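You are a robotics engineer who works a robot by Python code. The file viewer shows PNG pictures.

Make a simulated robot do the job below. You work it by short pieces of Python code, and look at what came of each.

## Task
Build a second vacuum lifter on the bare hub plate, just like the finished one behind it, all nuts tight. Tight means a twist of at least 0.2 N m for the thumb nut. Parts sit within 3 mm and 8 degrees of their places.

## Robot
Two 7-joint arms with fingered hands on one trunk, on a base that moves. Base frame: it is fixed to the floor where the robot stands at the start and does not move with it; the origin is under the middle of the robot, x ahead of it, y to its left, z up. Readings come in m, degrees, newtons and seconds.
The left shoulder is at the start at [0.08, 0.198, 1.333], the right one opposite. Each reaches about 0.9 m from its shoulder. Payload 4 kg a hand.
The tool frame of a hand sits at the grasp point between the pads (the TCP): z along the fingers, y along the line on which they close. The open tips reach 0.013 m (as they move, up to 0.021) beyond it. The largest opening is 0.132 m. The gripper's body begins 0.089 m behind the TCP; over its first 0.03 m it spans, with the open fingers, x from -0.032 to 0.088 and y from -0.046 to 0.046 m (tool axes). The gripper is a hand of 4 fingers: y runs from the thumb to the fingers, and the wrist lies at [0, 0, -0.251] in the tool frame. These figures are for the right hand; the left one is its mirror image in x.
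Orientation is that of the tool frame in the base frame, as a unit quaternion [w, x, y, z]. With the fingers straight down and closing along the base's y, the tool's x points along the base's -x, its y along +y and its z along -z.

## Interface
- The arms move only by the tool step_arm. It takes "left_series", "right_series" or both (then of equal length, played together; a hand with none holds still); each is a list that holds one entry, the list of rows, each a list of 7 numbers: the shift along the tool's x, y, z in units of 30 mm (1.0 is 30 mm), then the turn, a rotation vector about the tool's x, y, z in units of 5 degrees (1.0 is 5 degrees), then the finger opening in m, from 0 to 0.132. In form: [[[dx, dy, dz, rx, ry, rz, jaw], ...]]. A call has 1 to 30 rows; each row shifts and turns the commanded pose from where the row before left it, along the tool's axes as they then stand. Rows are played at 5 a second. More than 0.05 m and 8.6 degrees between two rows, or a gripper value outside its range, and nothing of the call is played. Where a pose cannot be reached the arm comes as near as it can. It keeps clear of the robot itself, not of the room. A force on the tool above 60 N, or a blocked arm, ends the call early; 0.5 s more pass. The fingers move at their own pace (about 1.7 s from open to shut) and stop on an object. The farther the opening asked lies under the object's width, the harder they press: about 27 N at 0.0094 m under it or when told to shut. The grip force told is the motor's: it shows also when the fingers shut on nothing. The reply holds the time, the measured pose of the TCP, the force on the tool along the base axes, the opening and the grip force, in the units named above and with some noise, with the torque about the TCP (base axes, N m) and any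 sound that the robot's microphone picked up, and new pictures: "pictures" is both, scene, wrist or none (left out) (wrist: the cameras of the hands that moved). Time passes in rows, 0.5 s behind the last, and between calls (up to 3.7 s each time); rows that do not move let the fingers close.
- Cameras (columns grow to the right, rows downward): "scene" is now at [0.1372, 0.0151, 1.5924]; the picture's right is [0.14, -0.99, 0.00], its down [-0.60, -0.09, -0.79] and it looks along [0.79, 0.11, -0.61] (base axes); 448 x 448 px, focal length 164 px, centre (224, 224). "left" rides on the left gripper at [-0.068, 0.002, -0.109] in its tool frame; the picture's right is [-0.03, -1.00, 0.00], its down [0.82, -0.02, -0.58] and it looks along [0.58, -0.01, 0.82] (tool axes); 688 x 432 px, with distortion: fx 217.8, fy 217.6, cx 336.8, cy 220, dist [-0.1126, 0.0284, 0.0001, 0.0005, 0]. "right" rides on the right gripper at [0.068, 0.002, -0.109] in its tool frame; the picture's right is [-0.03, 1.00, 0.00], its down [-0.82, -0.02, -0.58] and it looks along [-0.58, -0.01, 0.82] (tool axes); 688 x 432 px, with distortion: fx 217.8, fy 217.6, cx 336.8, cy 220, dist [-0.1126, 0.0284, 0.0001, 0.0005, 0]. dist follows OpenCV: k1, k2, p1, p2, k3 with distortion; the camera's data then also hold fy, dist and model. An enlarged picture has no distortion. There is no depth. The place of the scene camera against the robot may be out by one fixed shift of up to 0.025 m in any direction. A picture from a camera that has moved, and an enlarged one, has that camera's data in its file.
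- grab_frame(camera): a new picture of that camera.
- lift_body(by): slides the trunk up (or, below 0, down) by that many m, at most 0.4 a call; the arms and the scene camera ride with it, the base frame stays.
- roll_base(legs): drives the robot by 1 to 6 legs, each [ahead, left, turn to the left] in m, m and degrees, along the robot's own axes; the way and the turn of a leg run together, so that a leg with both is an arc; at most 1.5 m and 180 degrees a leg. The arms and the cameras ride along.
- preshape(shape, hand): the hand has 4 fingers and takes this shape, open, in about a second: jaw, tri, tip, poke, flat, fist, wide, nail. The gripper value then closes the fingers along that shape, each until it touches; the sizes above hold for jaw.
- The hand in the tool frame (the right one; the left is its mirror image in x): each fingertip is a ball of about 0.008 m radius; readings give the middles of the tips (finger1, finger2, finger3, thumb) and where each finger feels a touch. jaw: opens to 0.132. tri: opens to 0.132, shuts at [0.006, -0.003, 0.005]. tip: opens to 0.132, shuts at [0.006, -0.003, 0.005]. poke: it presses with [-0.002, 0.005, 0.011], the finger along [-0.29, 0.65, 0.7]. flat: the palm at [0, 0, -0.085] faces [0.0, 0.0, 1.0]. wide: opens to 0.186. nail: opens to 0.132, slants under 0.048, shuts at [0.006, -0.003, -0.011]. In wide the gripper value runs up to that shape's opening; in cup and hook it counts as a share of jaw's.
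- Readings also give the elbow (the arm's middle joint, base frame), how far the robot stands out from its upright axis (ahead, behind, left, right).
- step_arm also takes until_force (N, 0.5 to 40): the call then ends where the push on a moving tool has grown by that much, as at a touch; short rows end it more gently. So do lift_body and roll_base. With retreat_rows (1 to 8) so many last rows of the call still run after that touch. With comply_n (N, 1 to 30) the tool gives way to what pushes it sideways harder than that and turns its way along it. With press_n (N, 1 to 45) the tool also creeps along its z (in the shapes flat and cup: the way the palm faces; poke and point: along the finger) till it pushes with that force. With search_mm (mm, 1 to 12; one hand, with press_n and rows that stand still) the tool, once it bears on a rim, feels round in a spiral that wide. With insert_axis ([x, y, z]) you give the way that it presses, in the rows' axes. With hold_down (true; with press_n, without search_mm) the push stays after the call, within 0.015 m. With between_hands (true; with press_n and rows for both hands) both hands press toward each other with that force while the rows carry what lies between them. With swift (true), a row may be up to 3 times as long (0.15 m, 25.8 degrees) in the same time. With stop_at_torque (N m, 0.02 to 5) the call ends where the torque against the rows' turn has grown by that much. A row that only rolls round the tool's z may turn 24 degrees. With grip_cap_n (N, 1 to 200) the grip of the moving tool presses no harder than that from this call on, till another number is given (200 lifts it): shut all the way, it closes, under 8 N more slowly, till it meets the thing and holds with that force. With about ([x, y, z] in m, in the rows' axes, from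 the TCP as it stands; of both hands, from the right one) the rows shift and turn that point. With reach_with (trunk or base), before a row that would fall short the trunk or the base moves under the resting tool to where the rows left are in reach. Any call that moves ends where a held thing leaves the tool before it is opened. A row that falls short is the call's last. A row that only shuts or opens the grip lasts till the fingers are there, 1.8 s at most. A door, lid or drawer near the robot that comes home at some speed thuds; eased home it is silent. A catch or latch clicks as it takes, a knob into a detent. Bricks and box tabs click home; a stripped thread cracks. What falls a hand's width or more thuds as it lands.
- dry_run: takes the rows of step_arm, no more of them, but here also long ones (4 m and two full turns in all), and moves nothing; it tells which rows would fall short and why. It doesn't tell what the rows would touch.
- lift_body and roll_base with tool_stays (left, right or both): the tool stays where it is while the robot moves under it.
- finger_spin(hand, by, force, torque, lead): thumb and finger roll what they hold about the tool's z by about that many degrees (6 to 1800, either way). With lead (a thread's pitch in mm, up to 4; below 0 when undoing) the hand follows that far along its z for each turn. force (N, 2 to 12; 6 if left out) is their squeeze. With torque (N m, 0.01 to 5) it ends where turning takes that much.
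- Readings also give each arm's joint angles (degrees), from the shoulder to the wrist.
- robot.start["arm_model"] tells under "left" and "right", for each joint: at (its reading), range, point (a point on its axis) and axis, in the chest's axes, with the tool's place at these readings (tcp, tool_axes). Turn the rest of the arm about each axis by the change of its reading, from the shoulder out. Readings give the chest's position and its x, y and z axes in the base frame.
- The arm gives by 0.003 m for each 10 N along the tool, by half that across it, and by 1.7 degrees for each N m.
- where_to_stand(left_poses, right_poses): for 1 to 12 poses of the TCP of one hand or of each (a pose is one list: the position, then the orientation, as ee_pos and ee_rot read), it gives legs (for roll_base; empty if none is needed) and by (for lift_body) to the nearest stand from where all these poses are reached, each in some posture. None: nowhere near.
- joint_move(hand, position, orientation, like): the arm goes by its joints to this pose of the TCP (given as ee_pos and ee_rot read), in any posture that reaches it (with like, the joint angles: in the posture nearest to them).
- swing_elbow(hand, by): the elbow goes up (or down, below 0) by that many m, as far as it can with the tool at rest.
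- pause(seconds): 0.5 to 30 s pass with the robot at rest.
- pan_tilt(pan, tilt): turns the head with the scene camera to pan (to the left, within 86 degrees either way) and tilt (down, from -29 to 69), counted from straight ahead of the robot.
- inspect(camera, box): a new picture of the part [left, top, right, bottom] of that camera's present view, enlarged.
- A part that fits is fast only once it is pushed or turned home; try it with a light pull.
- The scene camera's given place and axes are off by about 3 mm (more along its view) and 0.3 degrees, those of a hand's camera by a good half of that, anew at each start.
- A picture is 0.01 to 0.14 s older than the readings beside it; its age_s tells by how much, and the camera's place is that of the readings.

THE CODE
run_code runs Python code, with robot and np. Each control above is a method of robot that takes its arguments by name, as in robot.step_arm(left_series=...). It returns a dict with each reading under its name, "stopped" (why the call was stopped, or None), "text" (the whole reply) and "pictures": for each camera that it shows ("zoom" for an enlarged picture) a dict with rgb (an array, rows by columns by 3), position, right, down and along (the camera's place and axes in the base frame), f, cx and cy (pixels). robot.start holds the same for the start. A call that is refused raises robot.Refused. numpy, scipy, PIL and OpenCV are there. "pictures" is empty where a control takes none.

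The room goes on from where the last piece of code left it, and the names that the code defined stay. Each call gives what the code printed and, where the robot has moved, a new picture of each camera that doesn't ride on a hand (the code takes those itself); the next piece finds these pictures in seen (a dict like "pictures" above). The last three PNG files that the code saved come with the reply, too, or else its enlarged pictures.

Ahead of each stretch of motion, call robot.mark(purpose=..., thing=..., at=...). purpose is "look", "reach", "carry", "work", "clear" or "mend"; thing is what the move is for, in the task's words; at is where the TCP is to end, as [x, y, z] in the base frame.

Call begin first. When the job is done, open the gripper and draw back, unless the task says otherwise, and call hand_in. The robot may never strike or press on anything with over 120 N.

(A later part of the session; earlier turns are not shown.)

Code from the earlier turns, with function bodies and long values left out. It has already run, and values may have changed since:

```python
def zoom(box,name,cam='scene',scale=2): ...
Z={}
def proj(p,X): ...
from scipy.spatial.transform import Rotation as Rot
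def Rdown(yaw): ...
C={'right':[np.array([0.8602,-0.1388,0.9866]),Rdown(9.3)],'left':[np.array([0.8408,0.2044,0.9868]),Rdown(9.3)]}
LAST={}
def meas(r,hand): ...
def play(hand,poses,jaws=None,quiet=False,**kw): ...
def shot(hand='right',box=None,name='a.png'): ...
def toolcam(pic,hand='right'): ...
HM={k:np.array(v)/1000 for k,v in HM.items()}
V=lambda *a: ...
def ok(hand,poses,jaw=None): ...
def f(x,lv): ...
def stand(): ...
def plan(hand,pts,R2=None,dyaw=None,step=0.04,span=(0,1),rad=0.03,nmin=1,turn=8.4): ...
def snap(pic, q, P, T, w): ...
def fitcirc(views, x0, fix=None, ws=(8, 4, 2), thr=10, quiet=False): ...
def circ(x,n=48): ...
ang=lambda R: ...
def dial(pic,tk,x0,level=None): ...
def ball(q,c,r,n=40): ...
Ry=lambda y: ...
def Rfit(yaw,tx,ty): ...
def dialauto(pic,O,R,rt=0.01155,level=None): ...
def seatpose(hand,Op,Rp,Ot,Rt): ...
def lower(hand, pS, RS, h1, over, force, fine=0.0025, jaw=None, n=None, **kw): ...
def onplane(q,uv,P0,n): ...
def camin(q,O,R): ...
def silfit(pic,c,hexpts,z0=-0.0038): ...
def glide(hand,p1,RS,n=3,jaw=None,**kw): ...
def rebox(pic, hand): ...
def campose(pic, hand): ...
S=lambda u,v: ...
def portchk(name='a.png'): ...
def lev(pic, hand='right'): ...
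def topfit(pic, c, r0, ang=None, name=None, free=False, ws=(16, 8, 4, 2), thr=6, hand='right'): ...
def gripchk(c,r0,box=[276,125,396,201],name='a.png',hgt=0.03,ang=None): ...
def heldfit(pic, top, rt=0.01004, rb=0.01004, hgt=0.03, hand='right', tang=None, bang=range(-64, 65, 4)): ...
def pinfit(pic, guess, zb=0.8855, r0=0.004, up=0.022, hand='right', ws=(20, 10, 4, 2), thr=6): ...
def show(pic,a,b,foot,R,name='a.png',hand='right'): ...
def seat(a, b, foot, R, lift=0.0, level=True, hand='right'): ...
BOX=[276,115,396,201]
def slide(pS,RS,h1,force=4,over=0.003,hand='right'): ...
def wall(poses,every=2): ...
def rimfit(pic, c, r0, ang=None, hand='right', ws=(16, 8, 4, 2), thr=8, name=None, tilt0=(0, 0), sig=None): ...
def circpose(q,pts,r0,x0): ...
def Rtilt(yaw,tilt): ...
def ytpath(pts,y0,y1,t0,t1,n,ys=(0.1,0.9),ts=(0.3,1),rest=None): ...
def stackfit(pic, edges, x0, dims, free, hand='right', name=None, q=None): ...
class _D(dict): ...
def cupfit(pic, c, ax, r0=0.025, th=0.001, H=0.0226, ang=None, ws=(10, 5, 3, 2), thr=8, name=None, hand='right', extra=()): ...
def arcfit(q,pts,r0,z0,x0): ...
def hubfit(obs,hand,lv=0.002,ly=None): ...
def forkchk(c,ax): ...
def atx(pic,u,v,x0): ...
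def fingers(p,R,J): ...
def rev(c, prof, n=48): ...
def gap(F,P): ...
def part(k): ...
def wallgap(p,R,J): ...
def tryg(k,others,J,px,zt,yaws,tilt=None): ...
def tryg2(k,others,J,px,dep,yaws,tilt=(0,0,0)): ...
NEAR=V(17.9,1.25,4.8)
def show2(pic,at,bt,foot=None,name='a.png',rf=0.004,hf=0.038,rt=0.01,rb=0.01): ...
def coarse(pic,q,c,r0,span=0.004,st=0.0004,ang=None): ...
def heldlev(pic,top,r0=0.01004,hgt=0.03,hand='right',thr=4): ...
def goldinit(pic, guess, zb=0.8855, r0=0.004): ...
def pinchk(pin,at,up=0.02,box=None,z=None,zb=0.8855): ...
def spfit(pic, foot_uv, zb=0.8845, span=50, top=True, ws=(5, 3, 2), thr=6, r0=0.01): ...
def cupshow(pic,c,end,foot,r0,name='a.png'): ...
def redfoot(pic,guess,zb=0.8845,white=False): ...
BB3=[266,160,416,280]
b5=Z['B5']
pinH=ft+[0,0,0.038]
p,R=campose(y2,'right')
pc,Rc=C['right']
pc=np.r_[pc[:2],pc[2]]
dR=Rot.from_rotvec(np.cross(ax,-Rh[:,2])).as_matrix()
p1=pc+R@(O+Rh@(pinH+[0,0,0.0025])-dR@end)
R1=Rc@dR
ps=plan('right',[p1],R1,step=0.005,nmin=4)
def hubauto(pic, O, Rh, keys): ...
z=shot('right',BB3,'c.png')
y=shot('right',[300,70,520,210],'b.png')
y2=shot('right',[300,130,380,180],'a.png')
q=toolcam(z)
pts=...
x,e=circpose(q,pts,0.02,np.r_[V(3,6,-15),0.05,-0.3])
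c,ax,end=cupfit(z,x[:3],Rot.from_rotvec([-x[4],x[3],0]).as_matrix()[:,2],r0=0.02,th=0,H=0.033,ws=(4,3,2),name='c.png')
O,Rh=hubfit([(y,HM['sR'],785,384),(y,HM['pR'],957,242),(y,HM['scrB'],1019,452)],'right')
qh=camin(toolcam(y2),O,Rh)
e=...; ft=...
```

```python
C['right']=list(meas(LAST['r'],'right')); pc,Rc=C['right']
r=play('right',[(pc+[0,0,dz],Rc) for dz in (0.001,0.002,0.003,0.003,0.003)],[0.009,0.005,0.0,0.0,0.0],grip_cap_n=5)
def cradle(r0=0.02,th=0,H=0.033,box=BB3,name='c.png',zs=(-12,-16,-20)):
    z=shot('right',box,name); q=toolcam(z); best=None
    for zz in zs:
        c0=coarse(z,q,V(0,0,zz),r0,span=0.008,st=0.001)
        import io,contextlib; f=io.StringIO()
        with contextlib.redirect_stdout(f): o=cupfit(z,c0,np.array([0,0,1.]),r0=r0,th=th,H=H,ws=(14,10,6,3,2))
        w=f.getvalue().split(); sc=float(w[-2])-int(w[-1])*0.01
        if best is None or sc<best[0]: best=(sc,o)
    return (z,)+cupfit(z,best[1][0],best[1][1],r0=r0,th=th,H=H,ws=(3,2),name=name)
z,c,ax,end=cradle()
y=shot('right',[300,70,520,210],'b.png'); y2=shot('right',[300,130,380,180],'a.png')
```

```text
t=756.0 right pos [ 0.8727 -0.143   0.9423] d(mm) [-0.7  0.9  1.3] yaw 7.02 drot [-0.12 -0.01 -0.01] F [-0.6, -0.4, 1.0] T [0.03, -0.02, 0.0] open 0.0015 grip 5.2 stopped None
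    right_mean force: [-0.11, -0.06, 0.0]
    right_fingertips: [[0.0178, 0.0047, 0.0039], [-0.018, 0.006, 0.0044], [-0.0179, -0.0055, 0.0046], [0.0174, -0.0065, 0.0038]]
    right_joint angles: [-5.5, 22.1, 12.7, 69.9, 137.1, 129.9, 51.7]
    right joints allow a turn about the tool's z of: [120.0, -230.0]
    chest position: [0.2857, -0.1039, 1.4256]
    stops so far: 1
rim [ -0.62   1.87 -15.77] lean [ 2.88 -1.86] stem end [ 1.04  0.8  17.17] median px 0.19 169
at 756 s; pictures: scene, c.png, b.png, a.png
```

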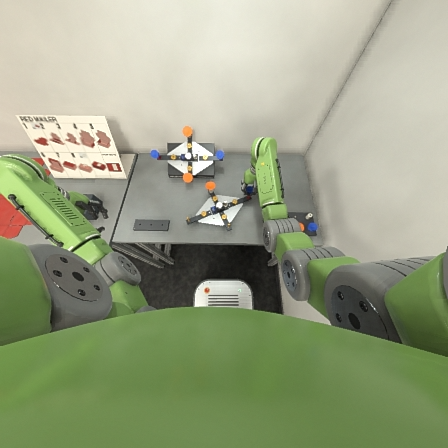

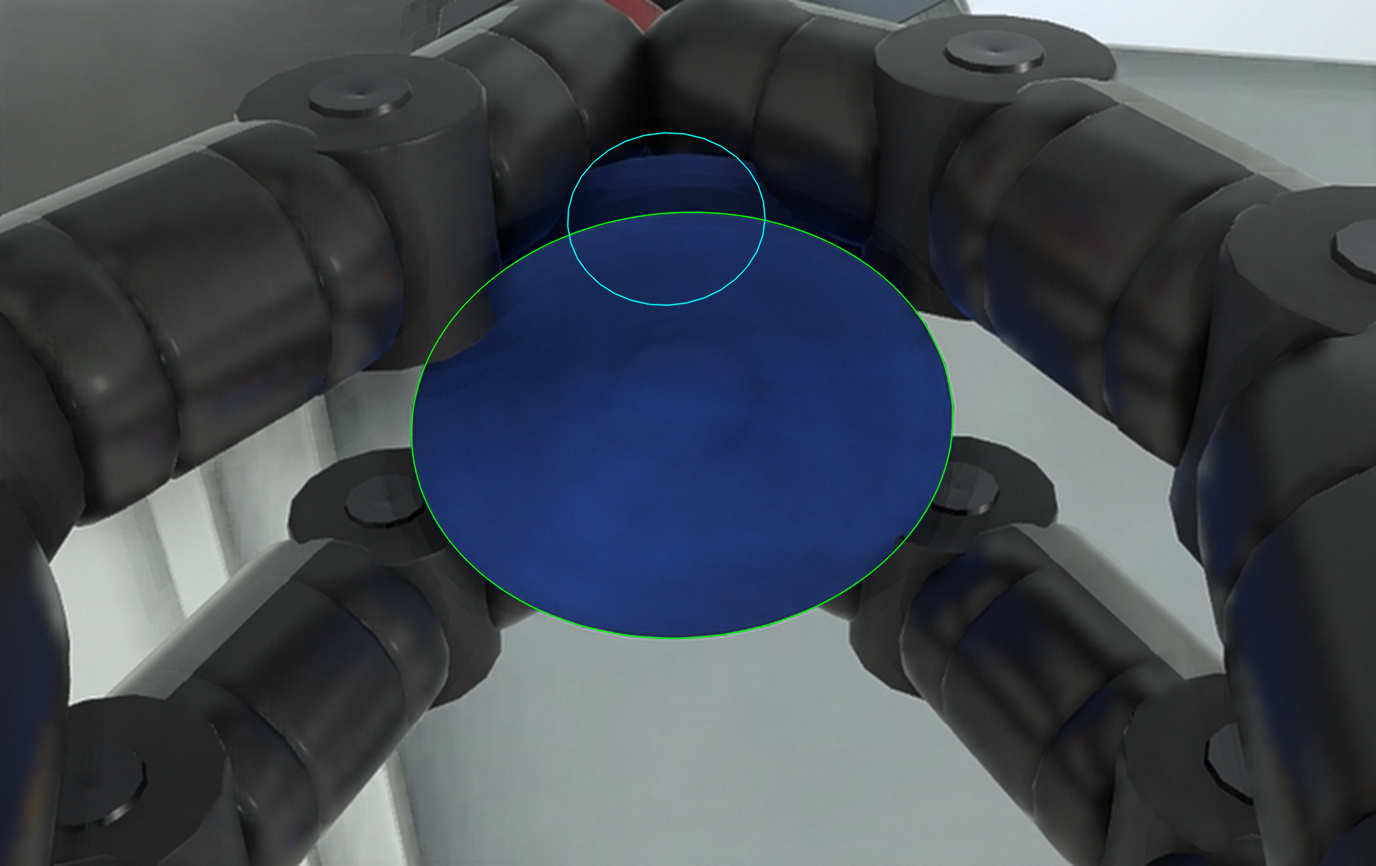

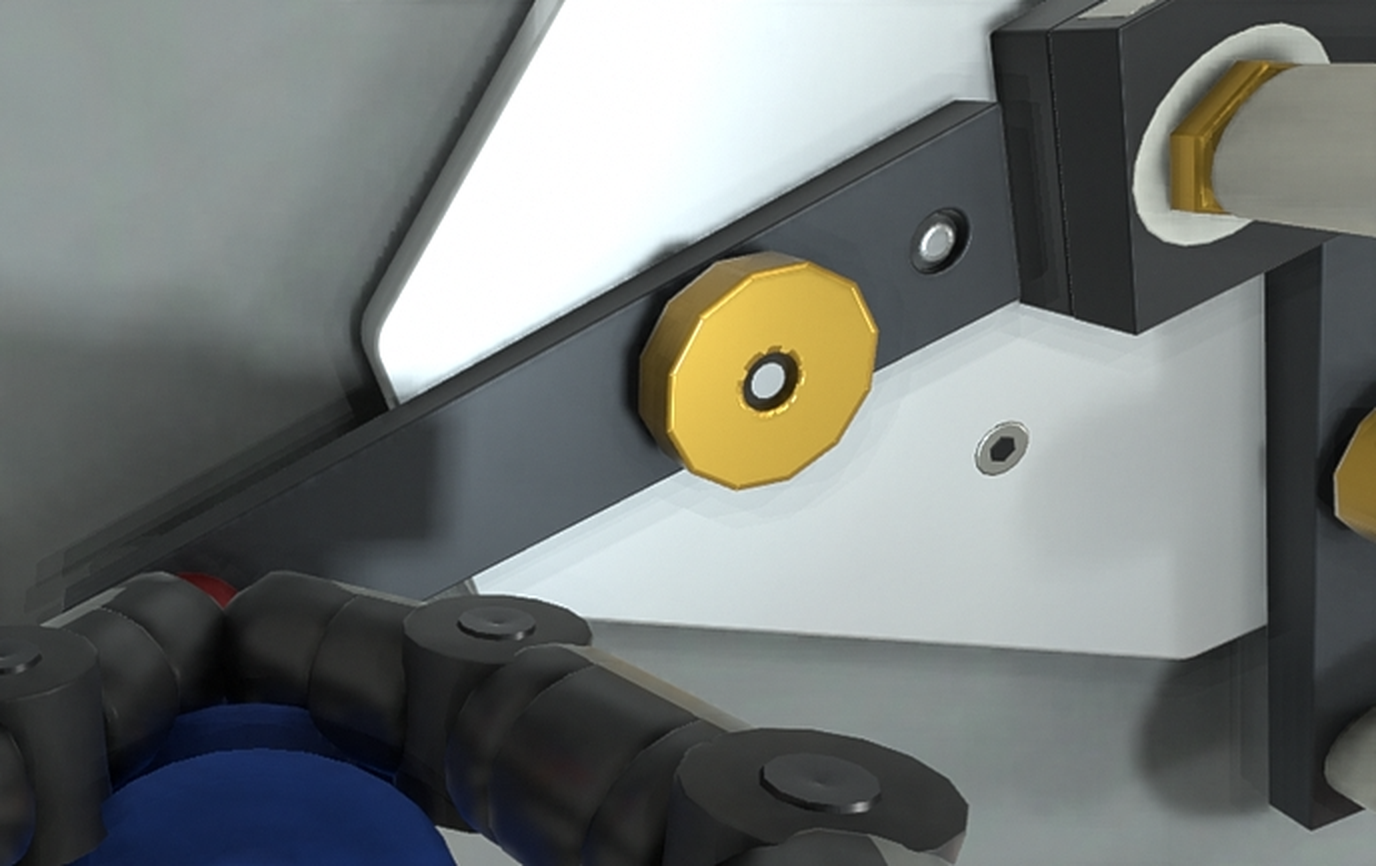

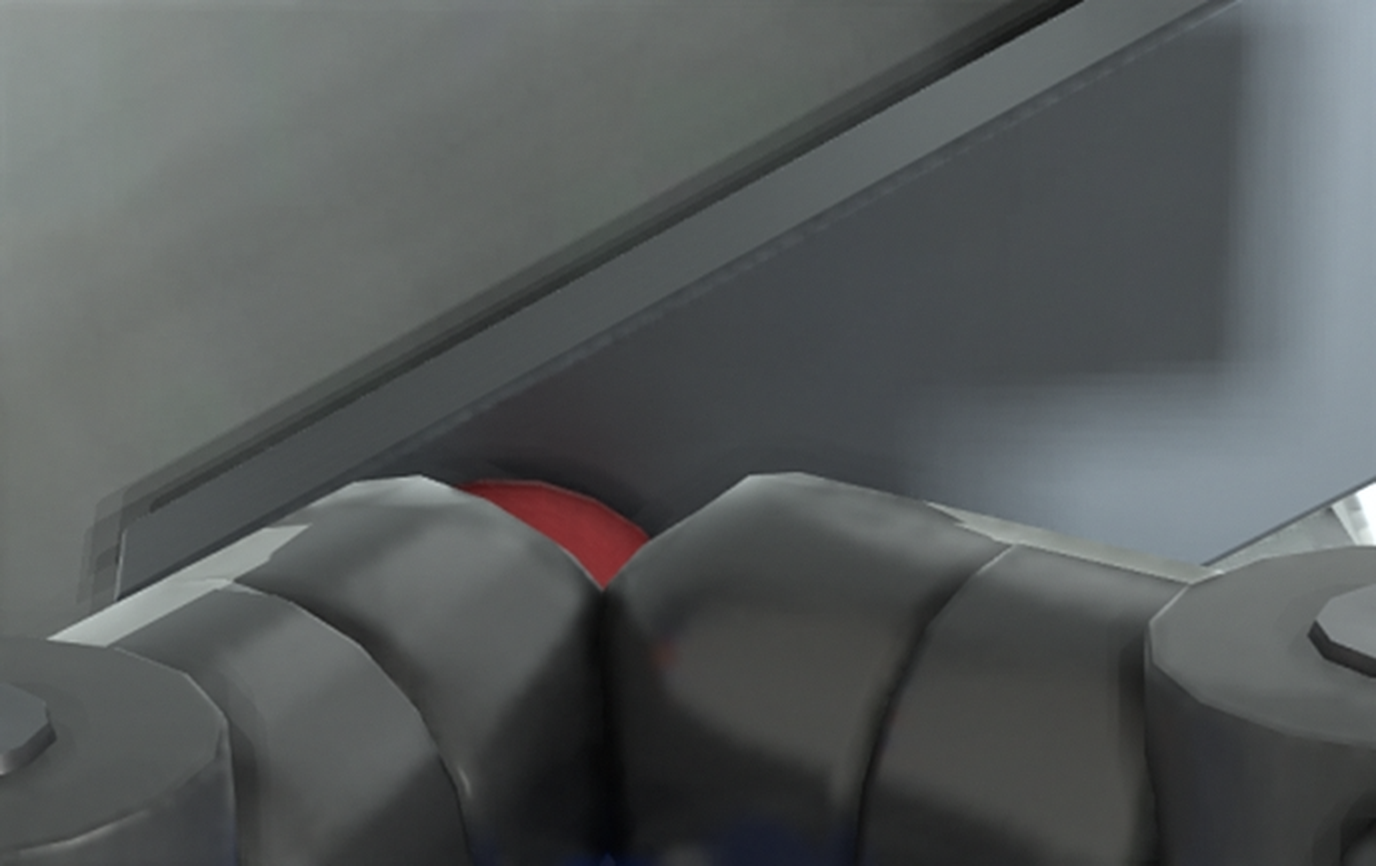

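```python
O,Rh=hubfit([(y,HM['sR'],768,380),(y,HM['pR'],937,240),(y,HM['scrB'],1001,448)],'right')
qh=camin(toolcam(y2),O,Rh); ft2,e=arcfit(qh,[(462,486),(495,480),(535,482),(575,493),(610,510),(648,537)],0.01,0.010,[0,-0.165]); print('foot',ft2*1000,e)
print('stem end in hub',Rh.T@(end-O)*1000,'axis',Rh.T@ax,'pin top in tool',(O+Rh@(ft+[0,0,0.038]))*1000)
```

```text
hub world [ 0.7834 -0.0083  0.8747] yaw,tilt [33.24 -0.03  0.02] rms 0.63
foot [  -0.4095 -165.401    10.    ] 0.061336552438539735
stem end in hub [  -0.8982 -160.4192   51.4249] axis [-0.0192  0.053  -0.9984] pin top in tool [-1.5611 -3.6753 20.3059]
at 756 s; pictures: none, as the robot has not moved
```

```python
pinH=V(-0.42,-165.3,48); p,R=campose(y2,'right'); pc,Rc=C['right']
dR=Rot.from_rotvec(np.cross(ax,-Rh[:,2])).as_matrix(); p1=pc+R@(O+Rh@(pinH+[0,0,0.0028])-dR@end); R1=Rc@dR; print((p1-pc)*1000)
ps=plan('right',[p1],R1,step=0.003,nmin=3); r=play('right',ps+[ps[-1]]*2,0.0)
z=shot('right',BB3,'c.png'); c,ax,end=cupfit(z,c,ax,r0=0.02,th=0,H=0.033,ws=(8,4,2),name='c.png')
y=shot('right',[300,70,520,210],'b.png'); y2=shot('right',[300,130,380,180],'a.png')
```

```text
[ 2.3027 -3.2417 -0.5362]
t=757.1 right pos [ 0.8748 -0.1454  0.9429] d(mm) [-0.9  1.7  2.4] yaw 7.16 drot [-0.07 -0.29  0.01] F [0.6, -0.5, -0.1] T [-0.05, -0.01, -0.04] open 0.0014 grip 4.8 stopped None
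    right_mean force: [0.3, 0.17, 0.46]
    right_fingertips: [[0.0178, 0.0047, 0.0039], [-0.0186, 0.0046, 0.0055], [-0.0182, -0.007, 0.0052], [0.0174, -0.0065, 0.0038]]
    right_joint angles: [-6.4, 20.5, 12.9, 72.0, 135.7, 127.7, 53.3]
    right joints allow a turn about the tool's z of: [120.0, -230.0]
    chest position: [0.2857, -0.1039, 1.4256]
    stops so far: 1
rim [ -1.37   2.26 -16.15] lean [ 4.22 -0.84] stem end [ 1.06  1.78 16.76] median px 0.19 169
at 757 s; pictures: scene, c.png, b.png, a.png
```

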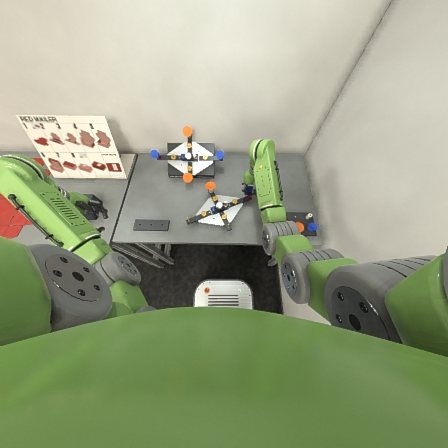

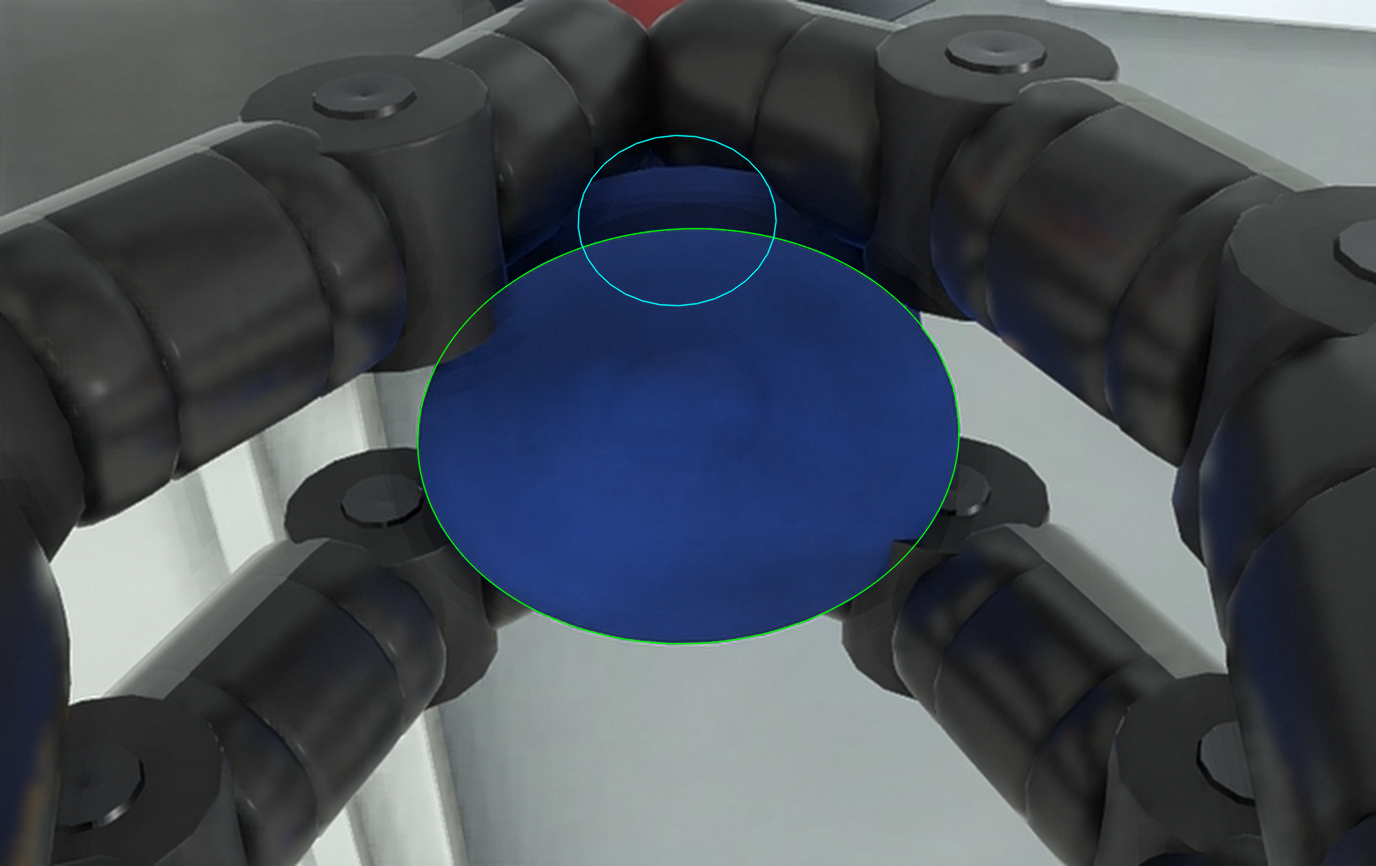

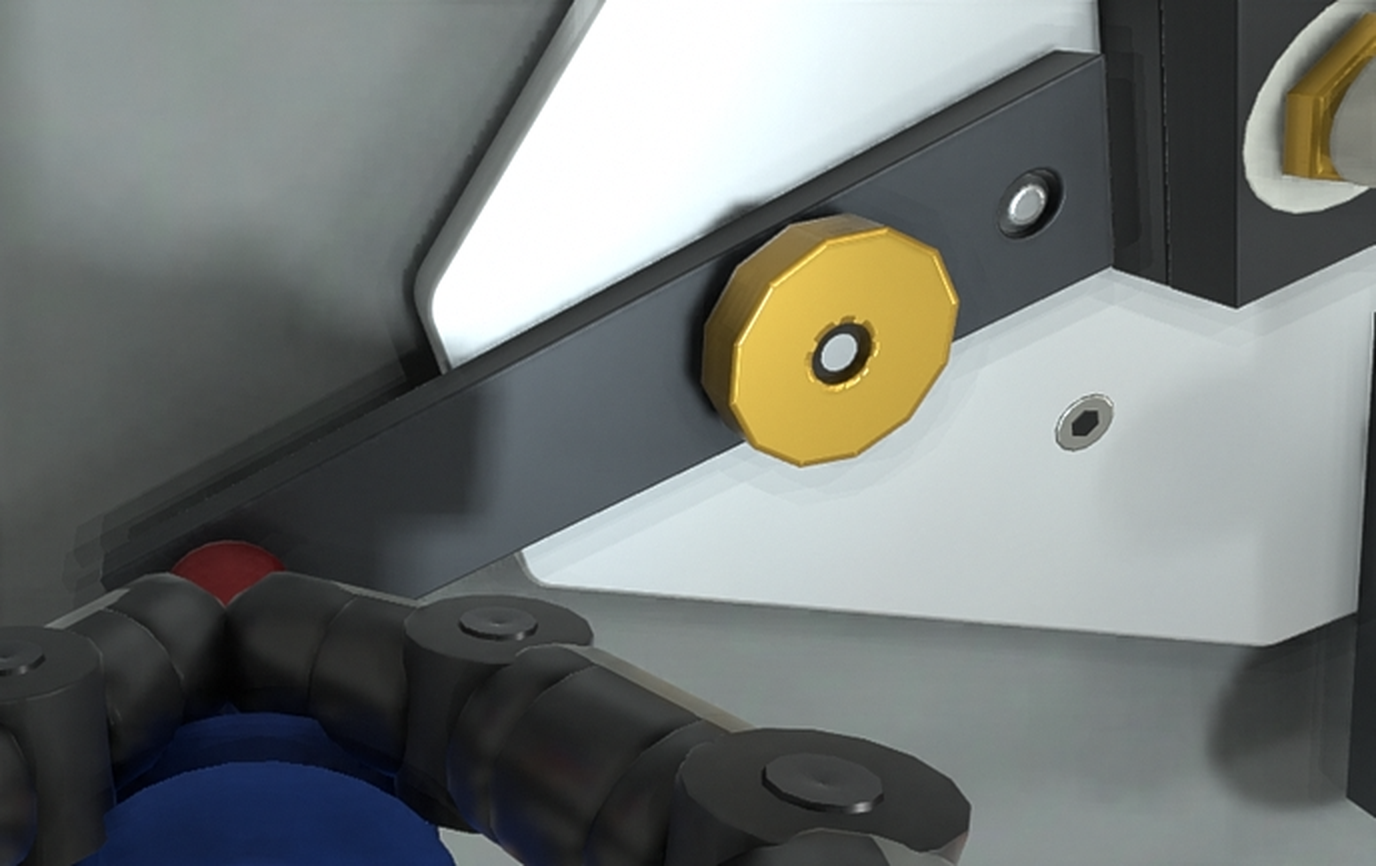

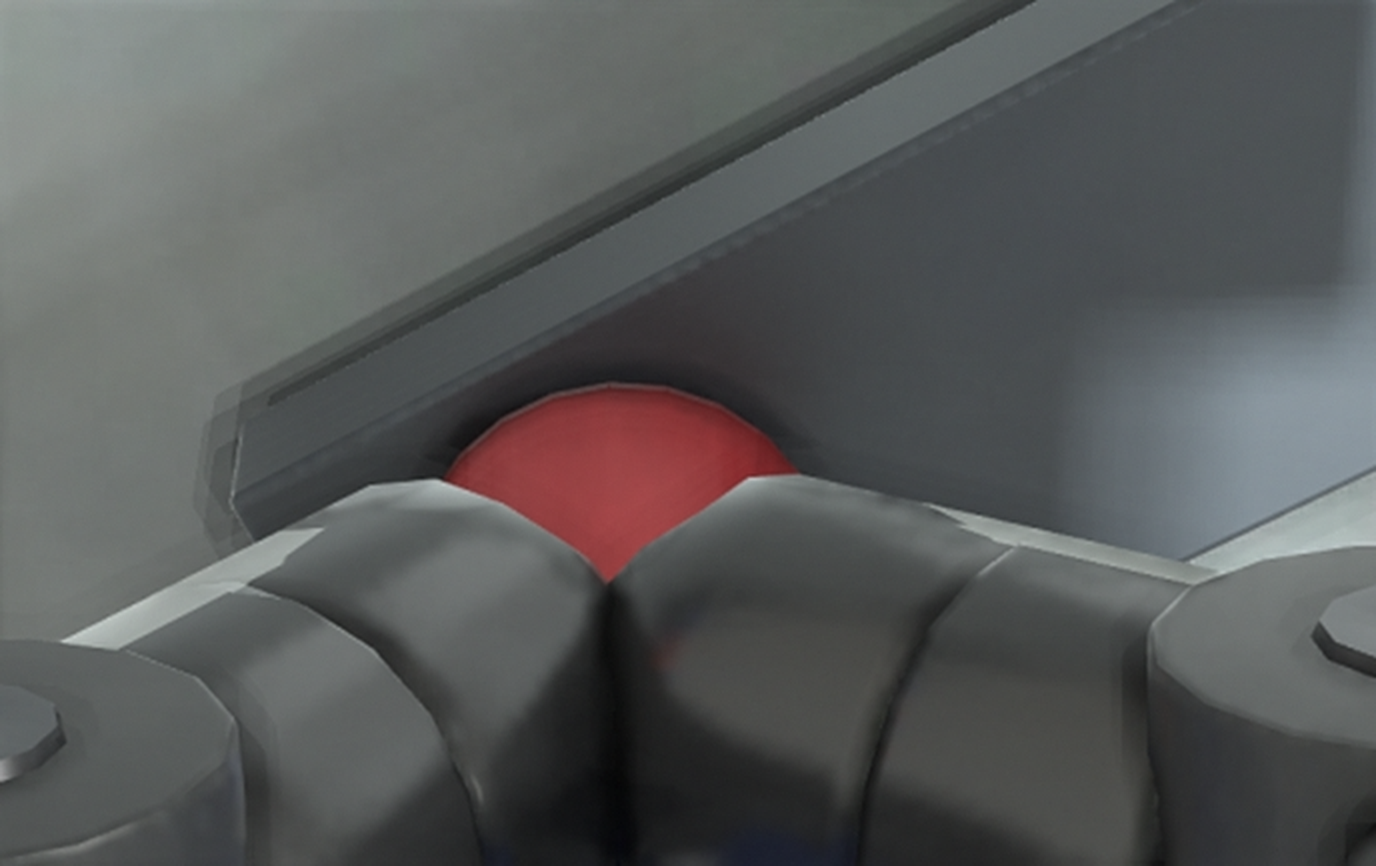

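```python
O,Rh=hubfit([(y,HM['sR'],839,353),(y,HM['pR'],1027,203),(y,HM['scrB'],1085,422)],'right')
qh=camin(toolcam(y2),O,Rh); ft2,e=arcfit(qh,[(447,476),(467,448),(510,412),(560,391),(612,382),(665,386),(720,403),(765,434),(797,470)],0.01,0.010,[0,-0.165]); print('foot',ft2*1000,e)
print('stem end in hub',Rh.T@(end-O)*1000,'axis',Rh.T@ax,'pin top in tool',(O+Rh@(ft2+[0,0,0.038]))*1000)
print([o[2:] for o in hubauto(y,O,Rh,[('sR',0.0022),('pR',0.0019),('scrB',0.0047)])])
```

```text
hub world [ 0.7837 -0.007   0.8748] yaw,tilt [33.52 -0.03  0.02] rms 0.59
foot [  -1.0528 -165.1727   10.    ] 0.10823238878770493
stem end in hub [  -0.2403 -164.4223   50.919 ] axis [-0.012   0.0228 -0.9997] pin top in tool [ 1.6107  0.6566 19.6226]
[(np.float64(838.3980219776772), np.float64(352.2121115990093)), (np.float64(1026.6931412510803), np.float64(204.78878165281674)), (np.float64(1083.9905778619457), np.float64(422.140552686751))]
at 757 s; pictures: none, as the robot has not moved
```

```python
p,R=campose(y2,'right'); pc,Rc=C['right']; pinH=V(-0.95,-165.2,48); pS=pc+R@(O+Rh@(pinH-[0,0,0.008])-end); print((pS-pc)*1000)
ps=[(pS+[0,0,dz],Rc) for dz in (0.0105,0.0098,0.0085,0.007,0.0055,0.0035,0.001,-0.001,-0.001)]
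r=play('right',ps,0.0,until_force=3)
z=shot('right',BB3,'c.png'); c2,ax2,end2=cupfit(z,c,ax,r0=0.02,th=0,H=0.033,ws=(20,10,4,2),name='c.png')
y=shot('right',[300,70,520,210],'b.png'); p2,R2=campose(y,'right'); Og=R2.T@(p+R@O-p2); Rg_=R2.T@R@Rh
O,Rh=hubfit(hubauto(y,Og,Rg_,[('sR',0.0022),('pR',0.0019),('scrB',0.0047)]),'right'); print('stem end in hub',Rh.T@(end2-O)*1000,'axis',Rh.T@ax2)
```

```text
[ -0.1656  -1.0463 -10.9184]
t=759.1 right pos [ 0.8756 -0.1481  0.9304] d(mm) [0.1 0.1 1.9] yaw 7.16 drot [-0.07 -0.29  0.01] F [1.0, 0.2, -0.1] T [0.02, 0.0, 0.0] open 0.0 grip 3.2 stopped None
    right_fingertips: [[0.0179, 0.0054, 0.005], [-0.0173, 0.0063, 0.0051], [-0.0182, -0.007, 0.0052], [0.0182, -0.008, 0.0049]]
    right_joint angles: [-6.3, 20.6, 11.6, 71.5, 137.5, 124.8, 54.9]
    right joints allow a turn about the tool's z of: [110.0, -230.0]
    chest position: [0.2856, -0.1039, 1.4256]
    stops so far: 1
rim [ -1.17   2.57 -16.55] lean [ 2.97 -1.74] stem end [ 0.54  1.57 16.39] median px 0.12 170
hub world [ 0.7855 -0.0078  0.8747] yaw,tilt [33.31 -0.02  0.02] rms 0.45
stem end in hub [  -1.5993 -165.9073   40.3666] axis [ 0.0019 -0.0009 -1.    ]
at 759 s; pictures: scene, c.png, b.png
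```

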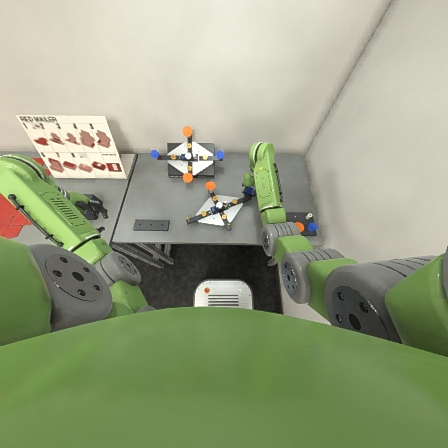

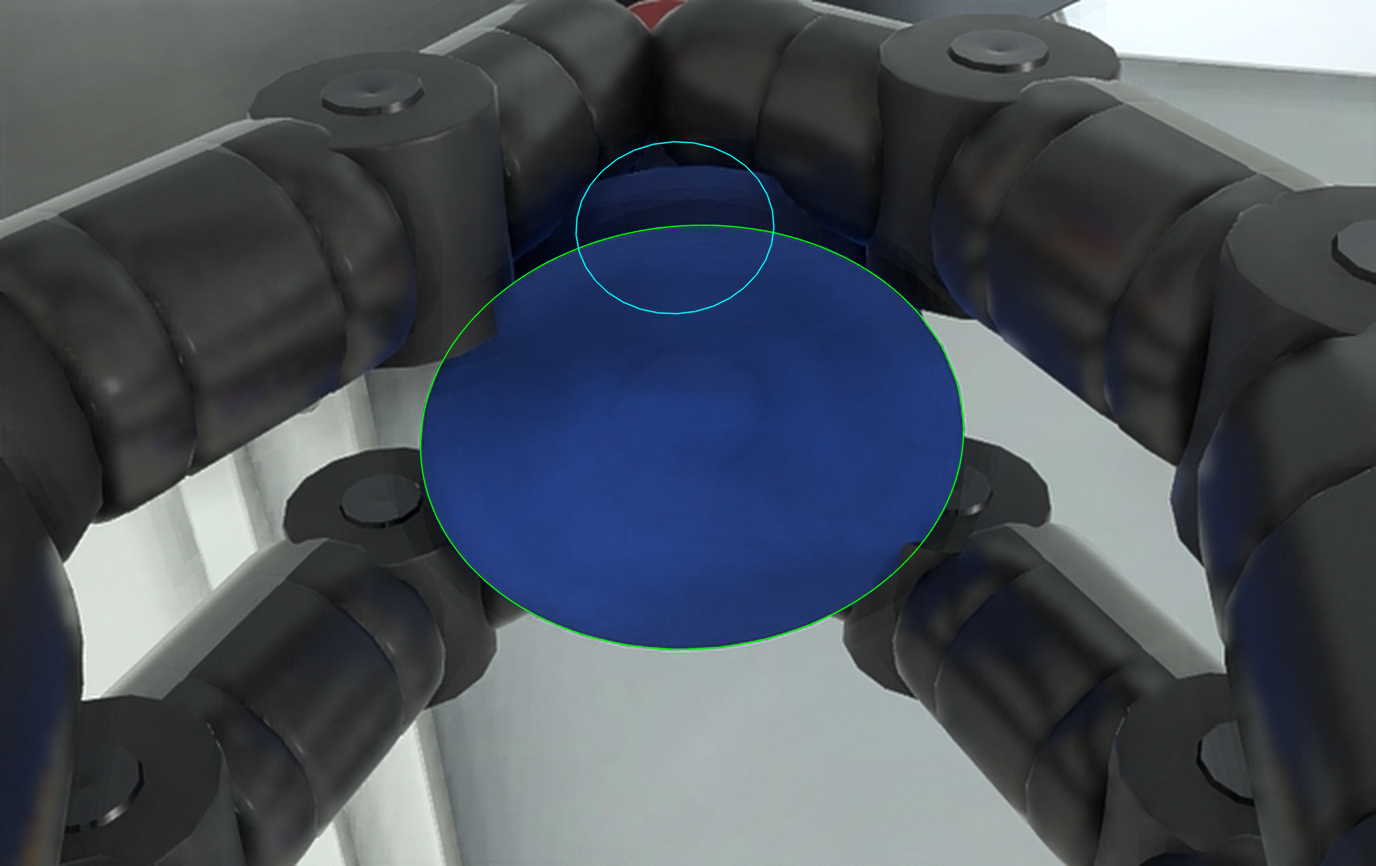

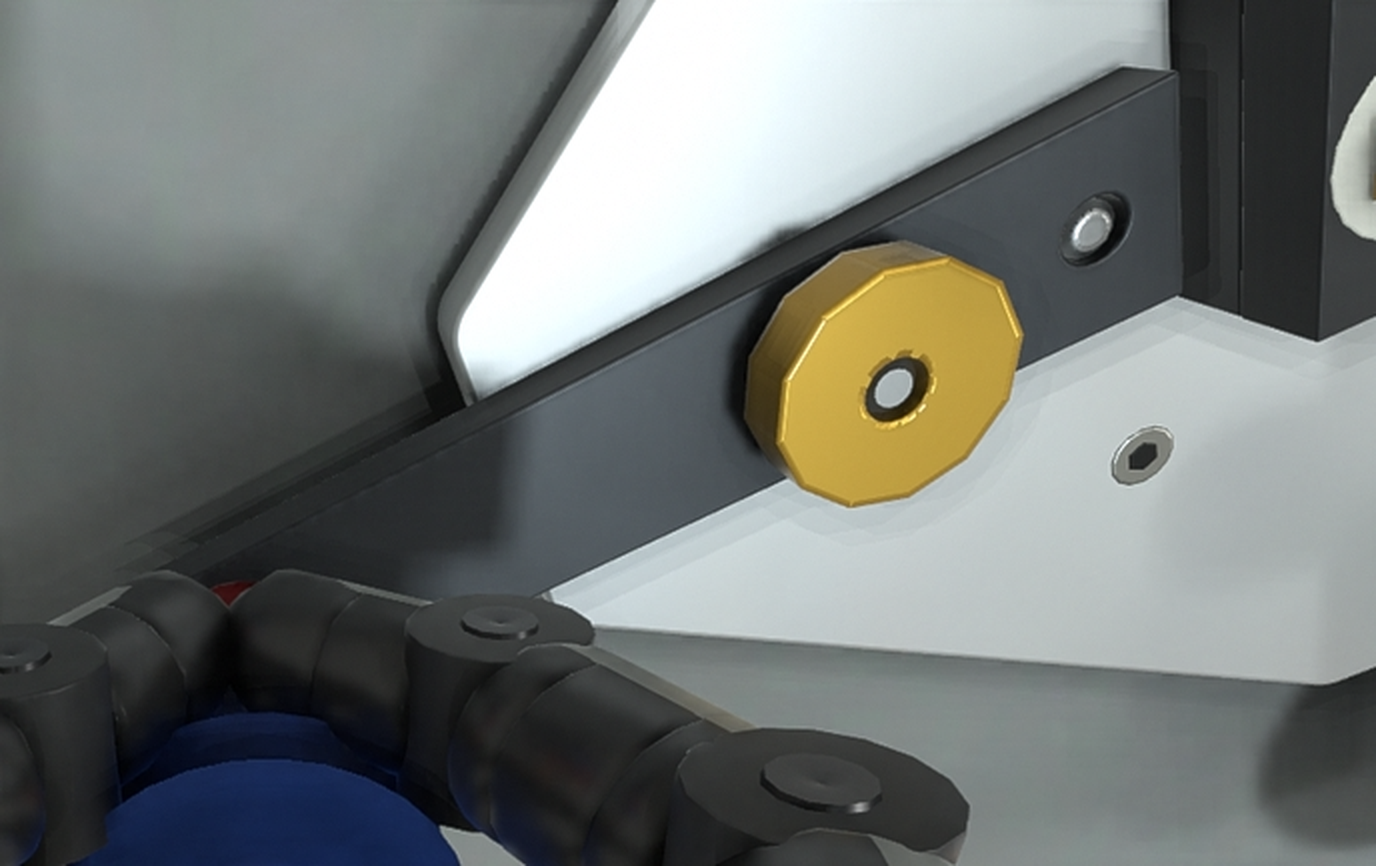

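```python
pc,Rc=C['right']; rim=pc+R2@c2; Rv=Rdown(7); print(rim)
def presshome(rim,Rv,J=0.046,px=17.9,force=15,mark='blue bellows cup'):
    pc,Rc=C['right']; pt=rim-Rv@V(px,1.1,13.3)
    robot.mark(purpose='work',thing=mark+': press it home on its pin',at=[float(x) for x in pt])
    up=np.r_[pc[:2],pt[2]+0.004]; mid=(up+pt+[0,0,0.006])/2
    ps=[(pc,Rc),(pc,Rc),(pc+(up-pc)*0.25,Rc),(pc+(up-pc)*0.7,Rv),(up,Rv),(mid+[0,0,0.002],Rv),(pt+[0,0,0.006],Rv),(pt+[0,0,0.004],Rv)]
    r=play('right',ps,[J,J,J,J,J,0.02,0,0],grip_cap_n=12)
    if r['stopped']: return r
    ps=[(pt-[0,0,dz/1000],Rv) for dz in (-2,0,2,4,5.5,7,8.5,10,11.5,13,13)]
    r=play('right',ps,0.0,until_force=force)
    if r['stopped']: C['right']=[np.r_[pt[:2],r['right_ee_pos'][2]],Rv]
    return r
r=presshome(rim,Rv)
```

```text
[ 0.8756 -0.1461  0.9452]
t=762.0 right pos [ 0.8917 -0.1452  0.9639] d(mm) [-1.8 -0.2  1.4] yaw 7.22 drot [-0.21 -0.36  0.22] F [0.6, 0.1, -0.4] T [0.04, 0.01, 0.01] open 0.0079 grip 0.1 stopped None
    right_fingertips: [[0.0172, 0.0134, 0.0049], [-0.0182, 0.0123, 0.0055], [-0.0178, -0.011, 0.007], [0.0176, -0.0116, 0.0055]]
    right_joint angles: [-6.7, 26.5, 13.7, 65.4, 130.7, 133.0, 49.7]
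    right joints allow a turn about the tool's z of: [120.0, -230.0]
    chest position: [0.2855, -0.1039, 1.4256]
    stops so far: 1
t=764.0 right pos [ 0.8935 -0.1445  0.9617] d(mm) [ 0.   0.5 16.2] yaw 7.11 drot [-0.21 -0.36  0.11] F [0.4, -0.4, 1.8] T [-0.01, 0.05, 0.0] open 0.0 grip 12.8 stopped stopped in row 7 (right hand): the force on the tool changed by as much as was asked; the commanded pose now lies on the row's line, as far along as the tool got
    right_fingertips: [[0.0181, 0.006, 0.0046], [-0.0174, 0.0063, 0.005], [-0.0179, -0.0045, 0.0062], [0.0194, -0.0044, 0.0052]]
    right_joint angles: [-6.8, 27.2, 13.0, 64.7, 131.4, 132.0, 50.5]
    right joints allow a turn about the tool's z of: [120.0, -230.0]
    chest position: [0.2862, -0.1035, 1.4255]
    heard: snap
    stops so far: 1
    stopped in row 7 (right hand): the force on the tool changed by as much as was asked; the commanded pose now lies on the row's line, as far along as the tool got
at 764 s; pictures: scene
```

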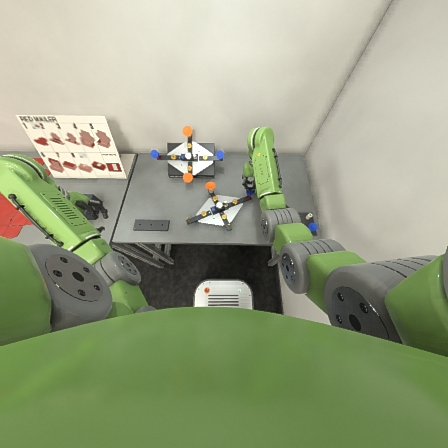

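```python
Rg=Rdown(15); r1=np.array([0.7655,-0.3365,0.9044]); pg=r1-[0,0,0.007]-Rg@NEAR; ph=pg+[0,0,0.028]; p0=C['right'][0].copy()
robot.mark(purpose='reach',thing='second red spacer',at=[float(x) for x in pg])
ps=plan('right',[p0+[0,0,0.015],np.r_[ph[:2],0.96],ph],Rg,step=0.04,span=(0.1,0.9),rad=0.015); print(len(ps),ok('right',ps))
r=play('right',ps+[ps[-1]],[0.0,0.01,0.02]+[0.034]*(len(ps)-2))
Z['R2']=shot('right',None,'b.png'); z=shot('right',[266,110,406,198],'a.png'); q,p,R=lev(z)
w,t,r_=topfit(z,coarse(z,q,r1-p,0.01,span=0.006,st=0.0005)+p,0.01,name='a.png',ws=(4,2))
```

```text
9 True
t=766.1 right pos [ 0.7826 -0.3338  0.9273] d(mm) [-0.5 -0.7 -2.9] yaw 15.06 drot [0.11 0.01 0.06] F [0.3, -0.2, 0.6] T [0.04, 0.01, -0.02] open 0.035 grip 0.2 stopped None
    right_fingertips: [[0.0182, 0.0253, 0.0049], [-0.0175, 0.0258, 0.0047], [-0.0177, -0.0244, 0.0047], [0.0191, -0.0246, 0.0053]]
    right_joint angles: [16.3, -3.3, 26.0, 85.8, 126.9, 139.1, 14.7]
    right joints allow a turn about the tool's z of: [160.0, -200.0]
    chest position: [0.2857, -0.1044, 1.4256]
    stops so far: 1
world [ 0.7642 -0.3368  0.9044] tool [17.57  2.73 23.02] r 10.04
at 766 s; pictures: scene, b.png, a.png
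```

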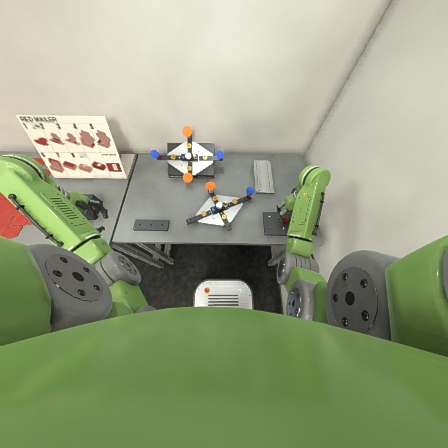

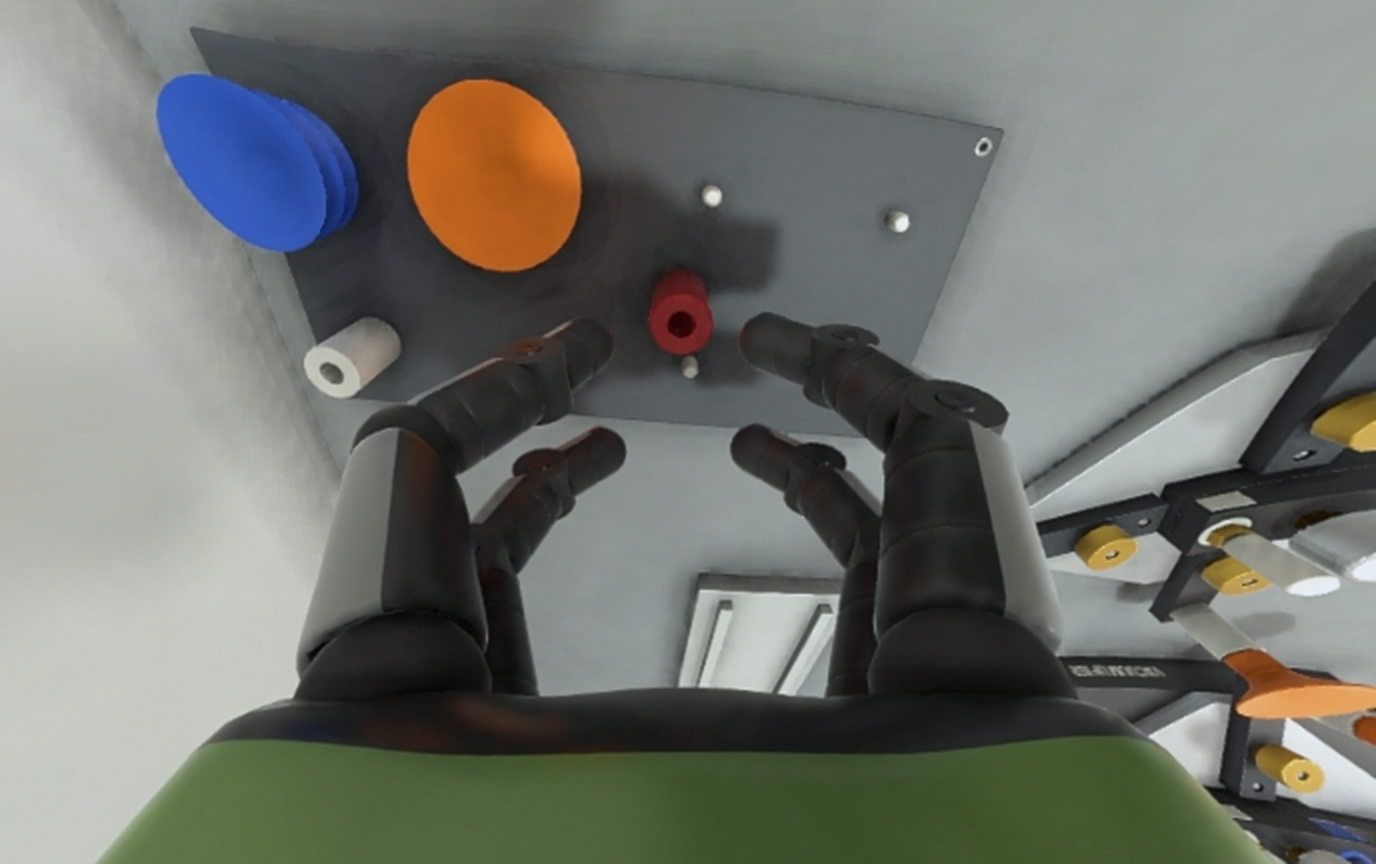

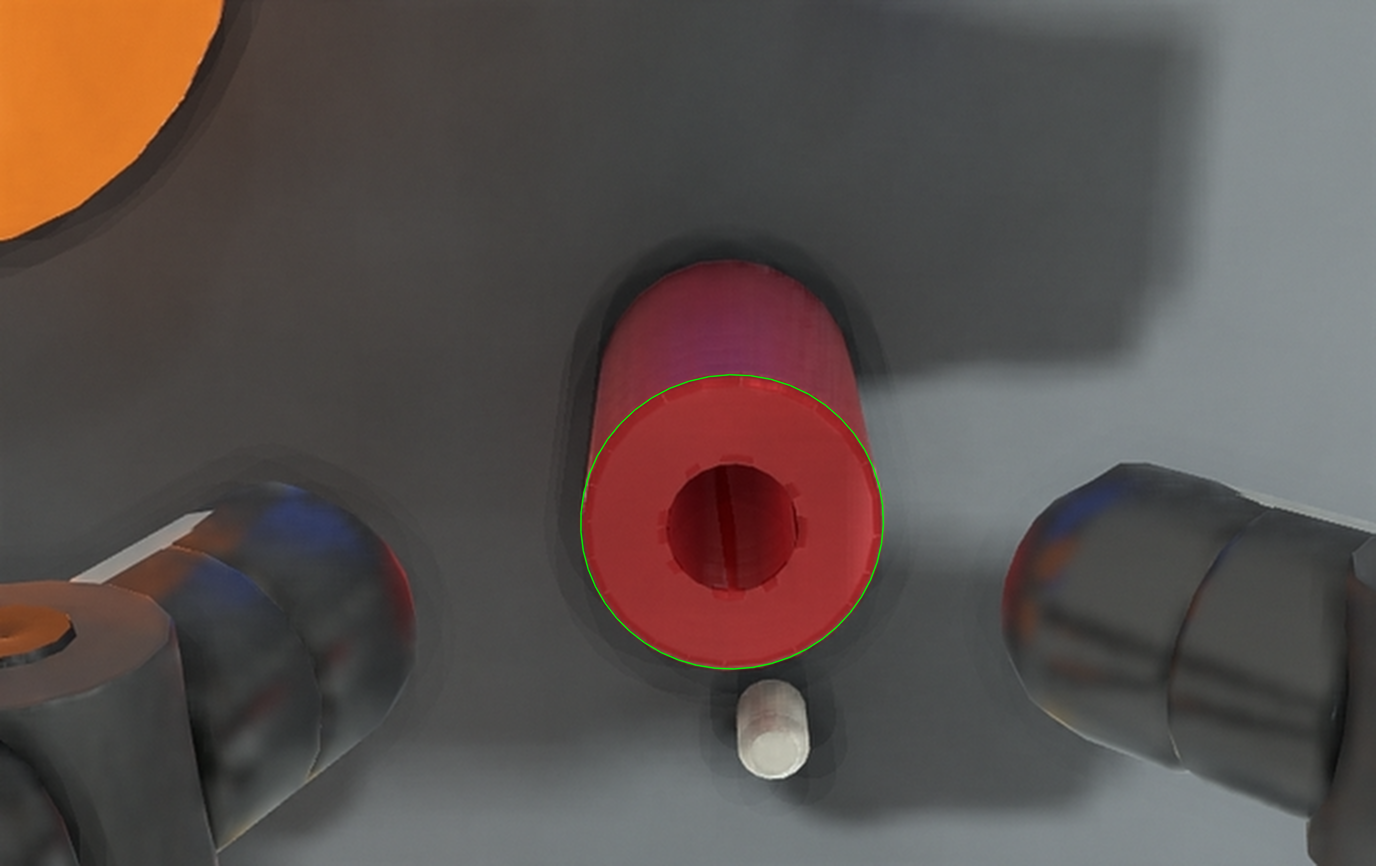

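```python
pc,Rc=C['right']; pg=pc+(w-[0,0,0.007]-p)-R@V(18.1,1.1,4.8)
ps=plan('right',[pg],step=0.010,nmin=4); r=play('right',ps+[ps[-1]],0.029)
z=shot('right',BOX,'a.png'); q,p,R=lev(z); w,t,r_=topfit(z,coarse(z,q,w-p,0.01)+p,0.01,name='a.png',ws=(4,2))
```

```text
t=768.0 right pos [ 0.7837 -0.3299  0.9023] d(mm) [ 0.5  1.4 -2.7] yaw 15.06 drot [ 0.01 -0.11  0.06] F [-0.8, 0.6, 0.5] T [0.01, 0.0, 0.01] open 0.028 grip 0.1 stopped None
    right_fingertips: [[0.0175, 0.021, 0.0051], [-0.0181, 0.0222, 0.005], [-0.0187, -0.0219, 0.0054], [0.0195, -0.0219, 0.0048]]
    right_joint angles: [15.7, -1.7, 21.7, 84.8, 131.7, 132.1, 20.0]
    right joints allow a turn about the tool's z of: [150.0, -200.0]
    chest position: [0.2847, -0.1045, 1.424]
    stops so far: 1
world [ 0.764  -0.338   0.9044] tool [19.07 -0.79 -2.4 ] r 9.94
at 768 s; pictures: scene, a.png
```

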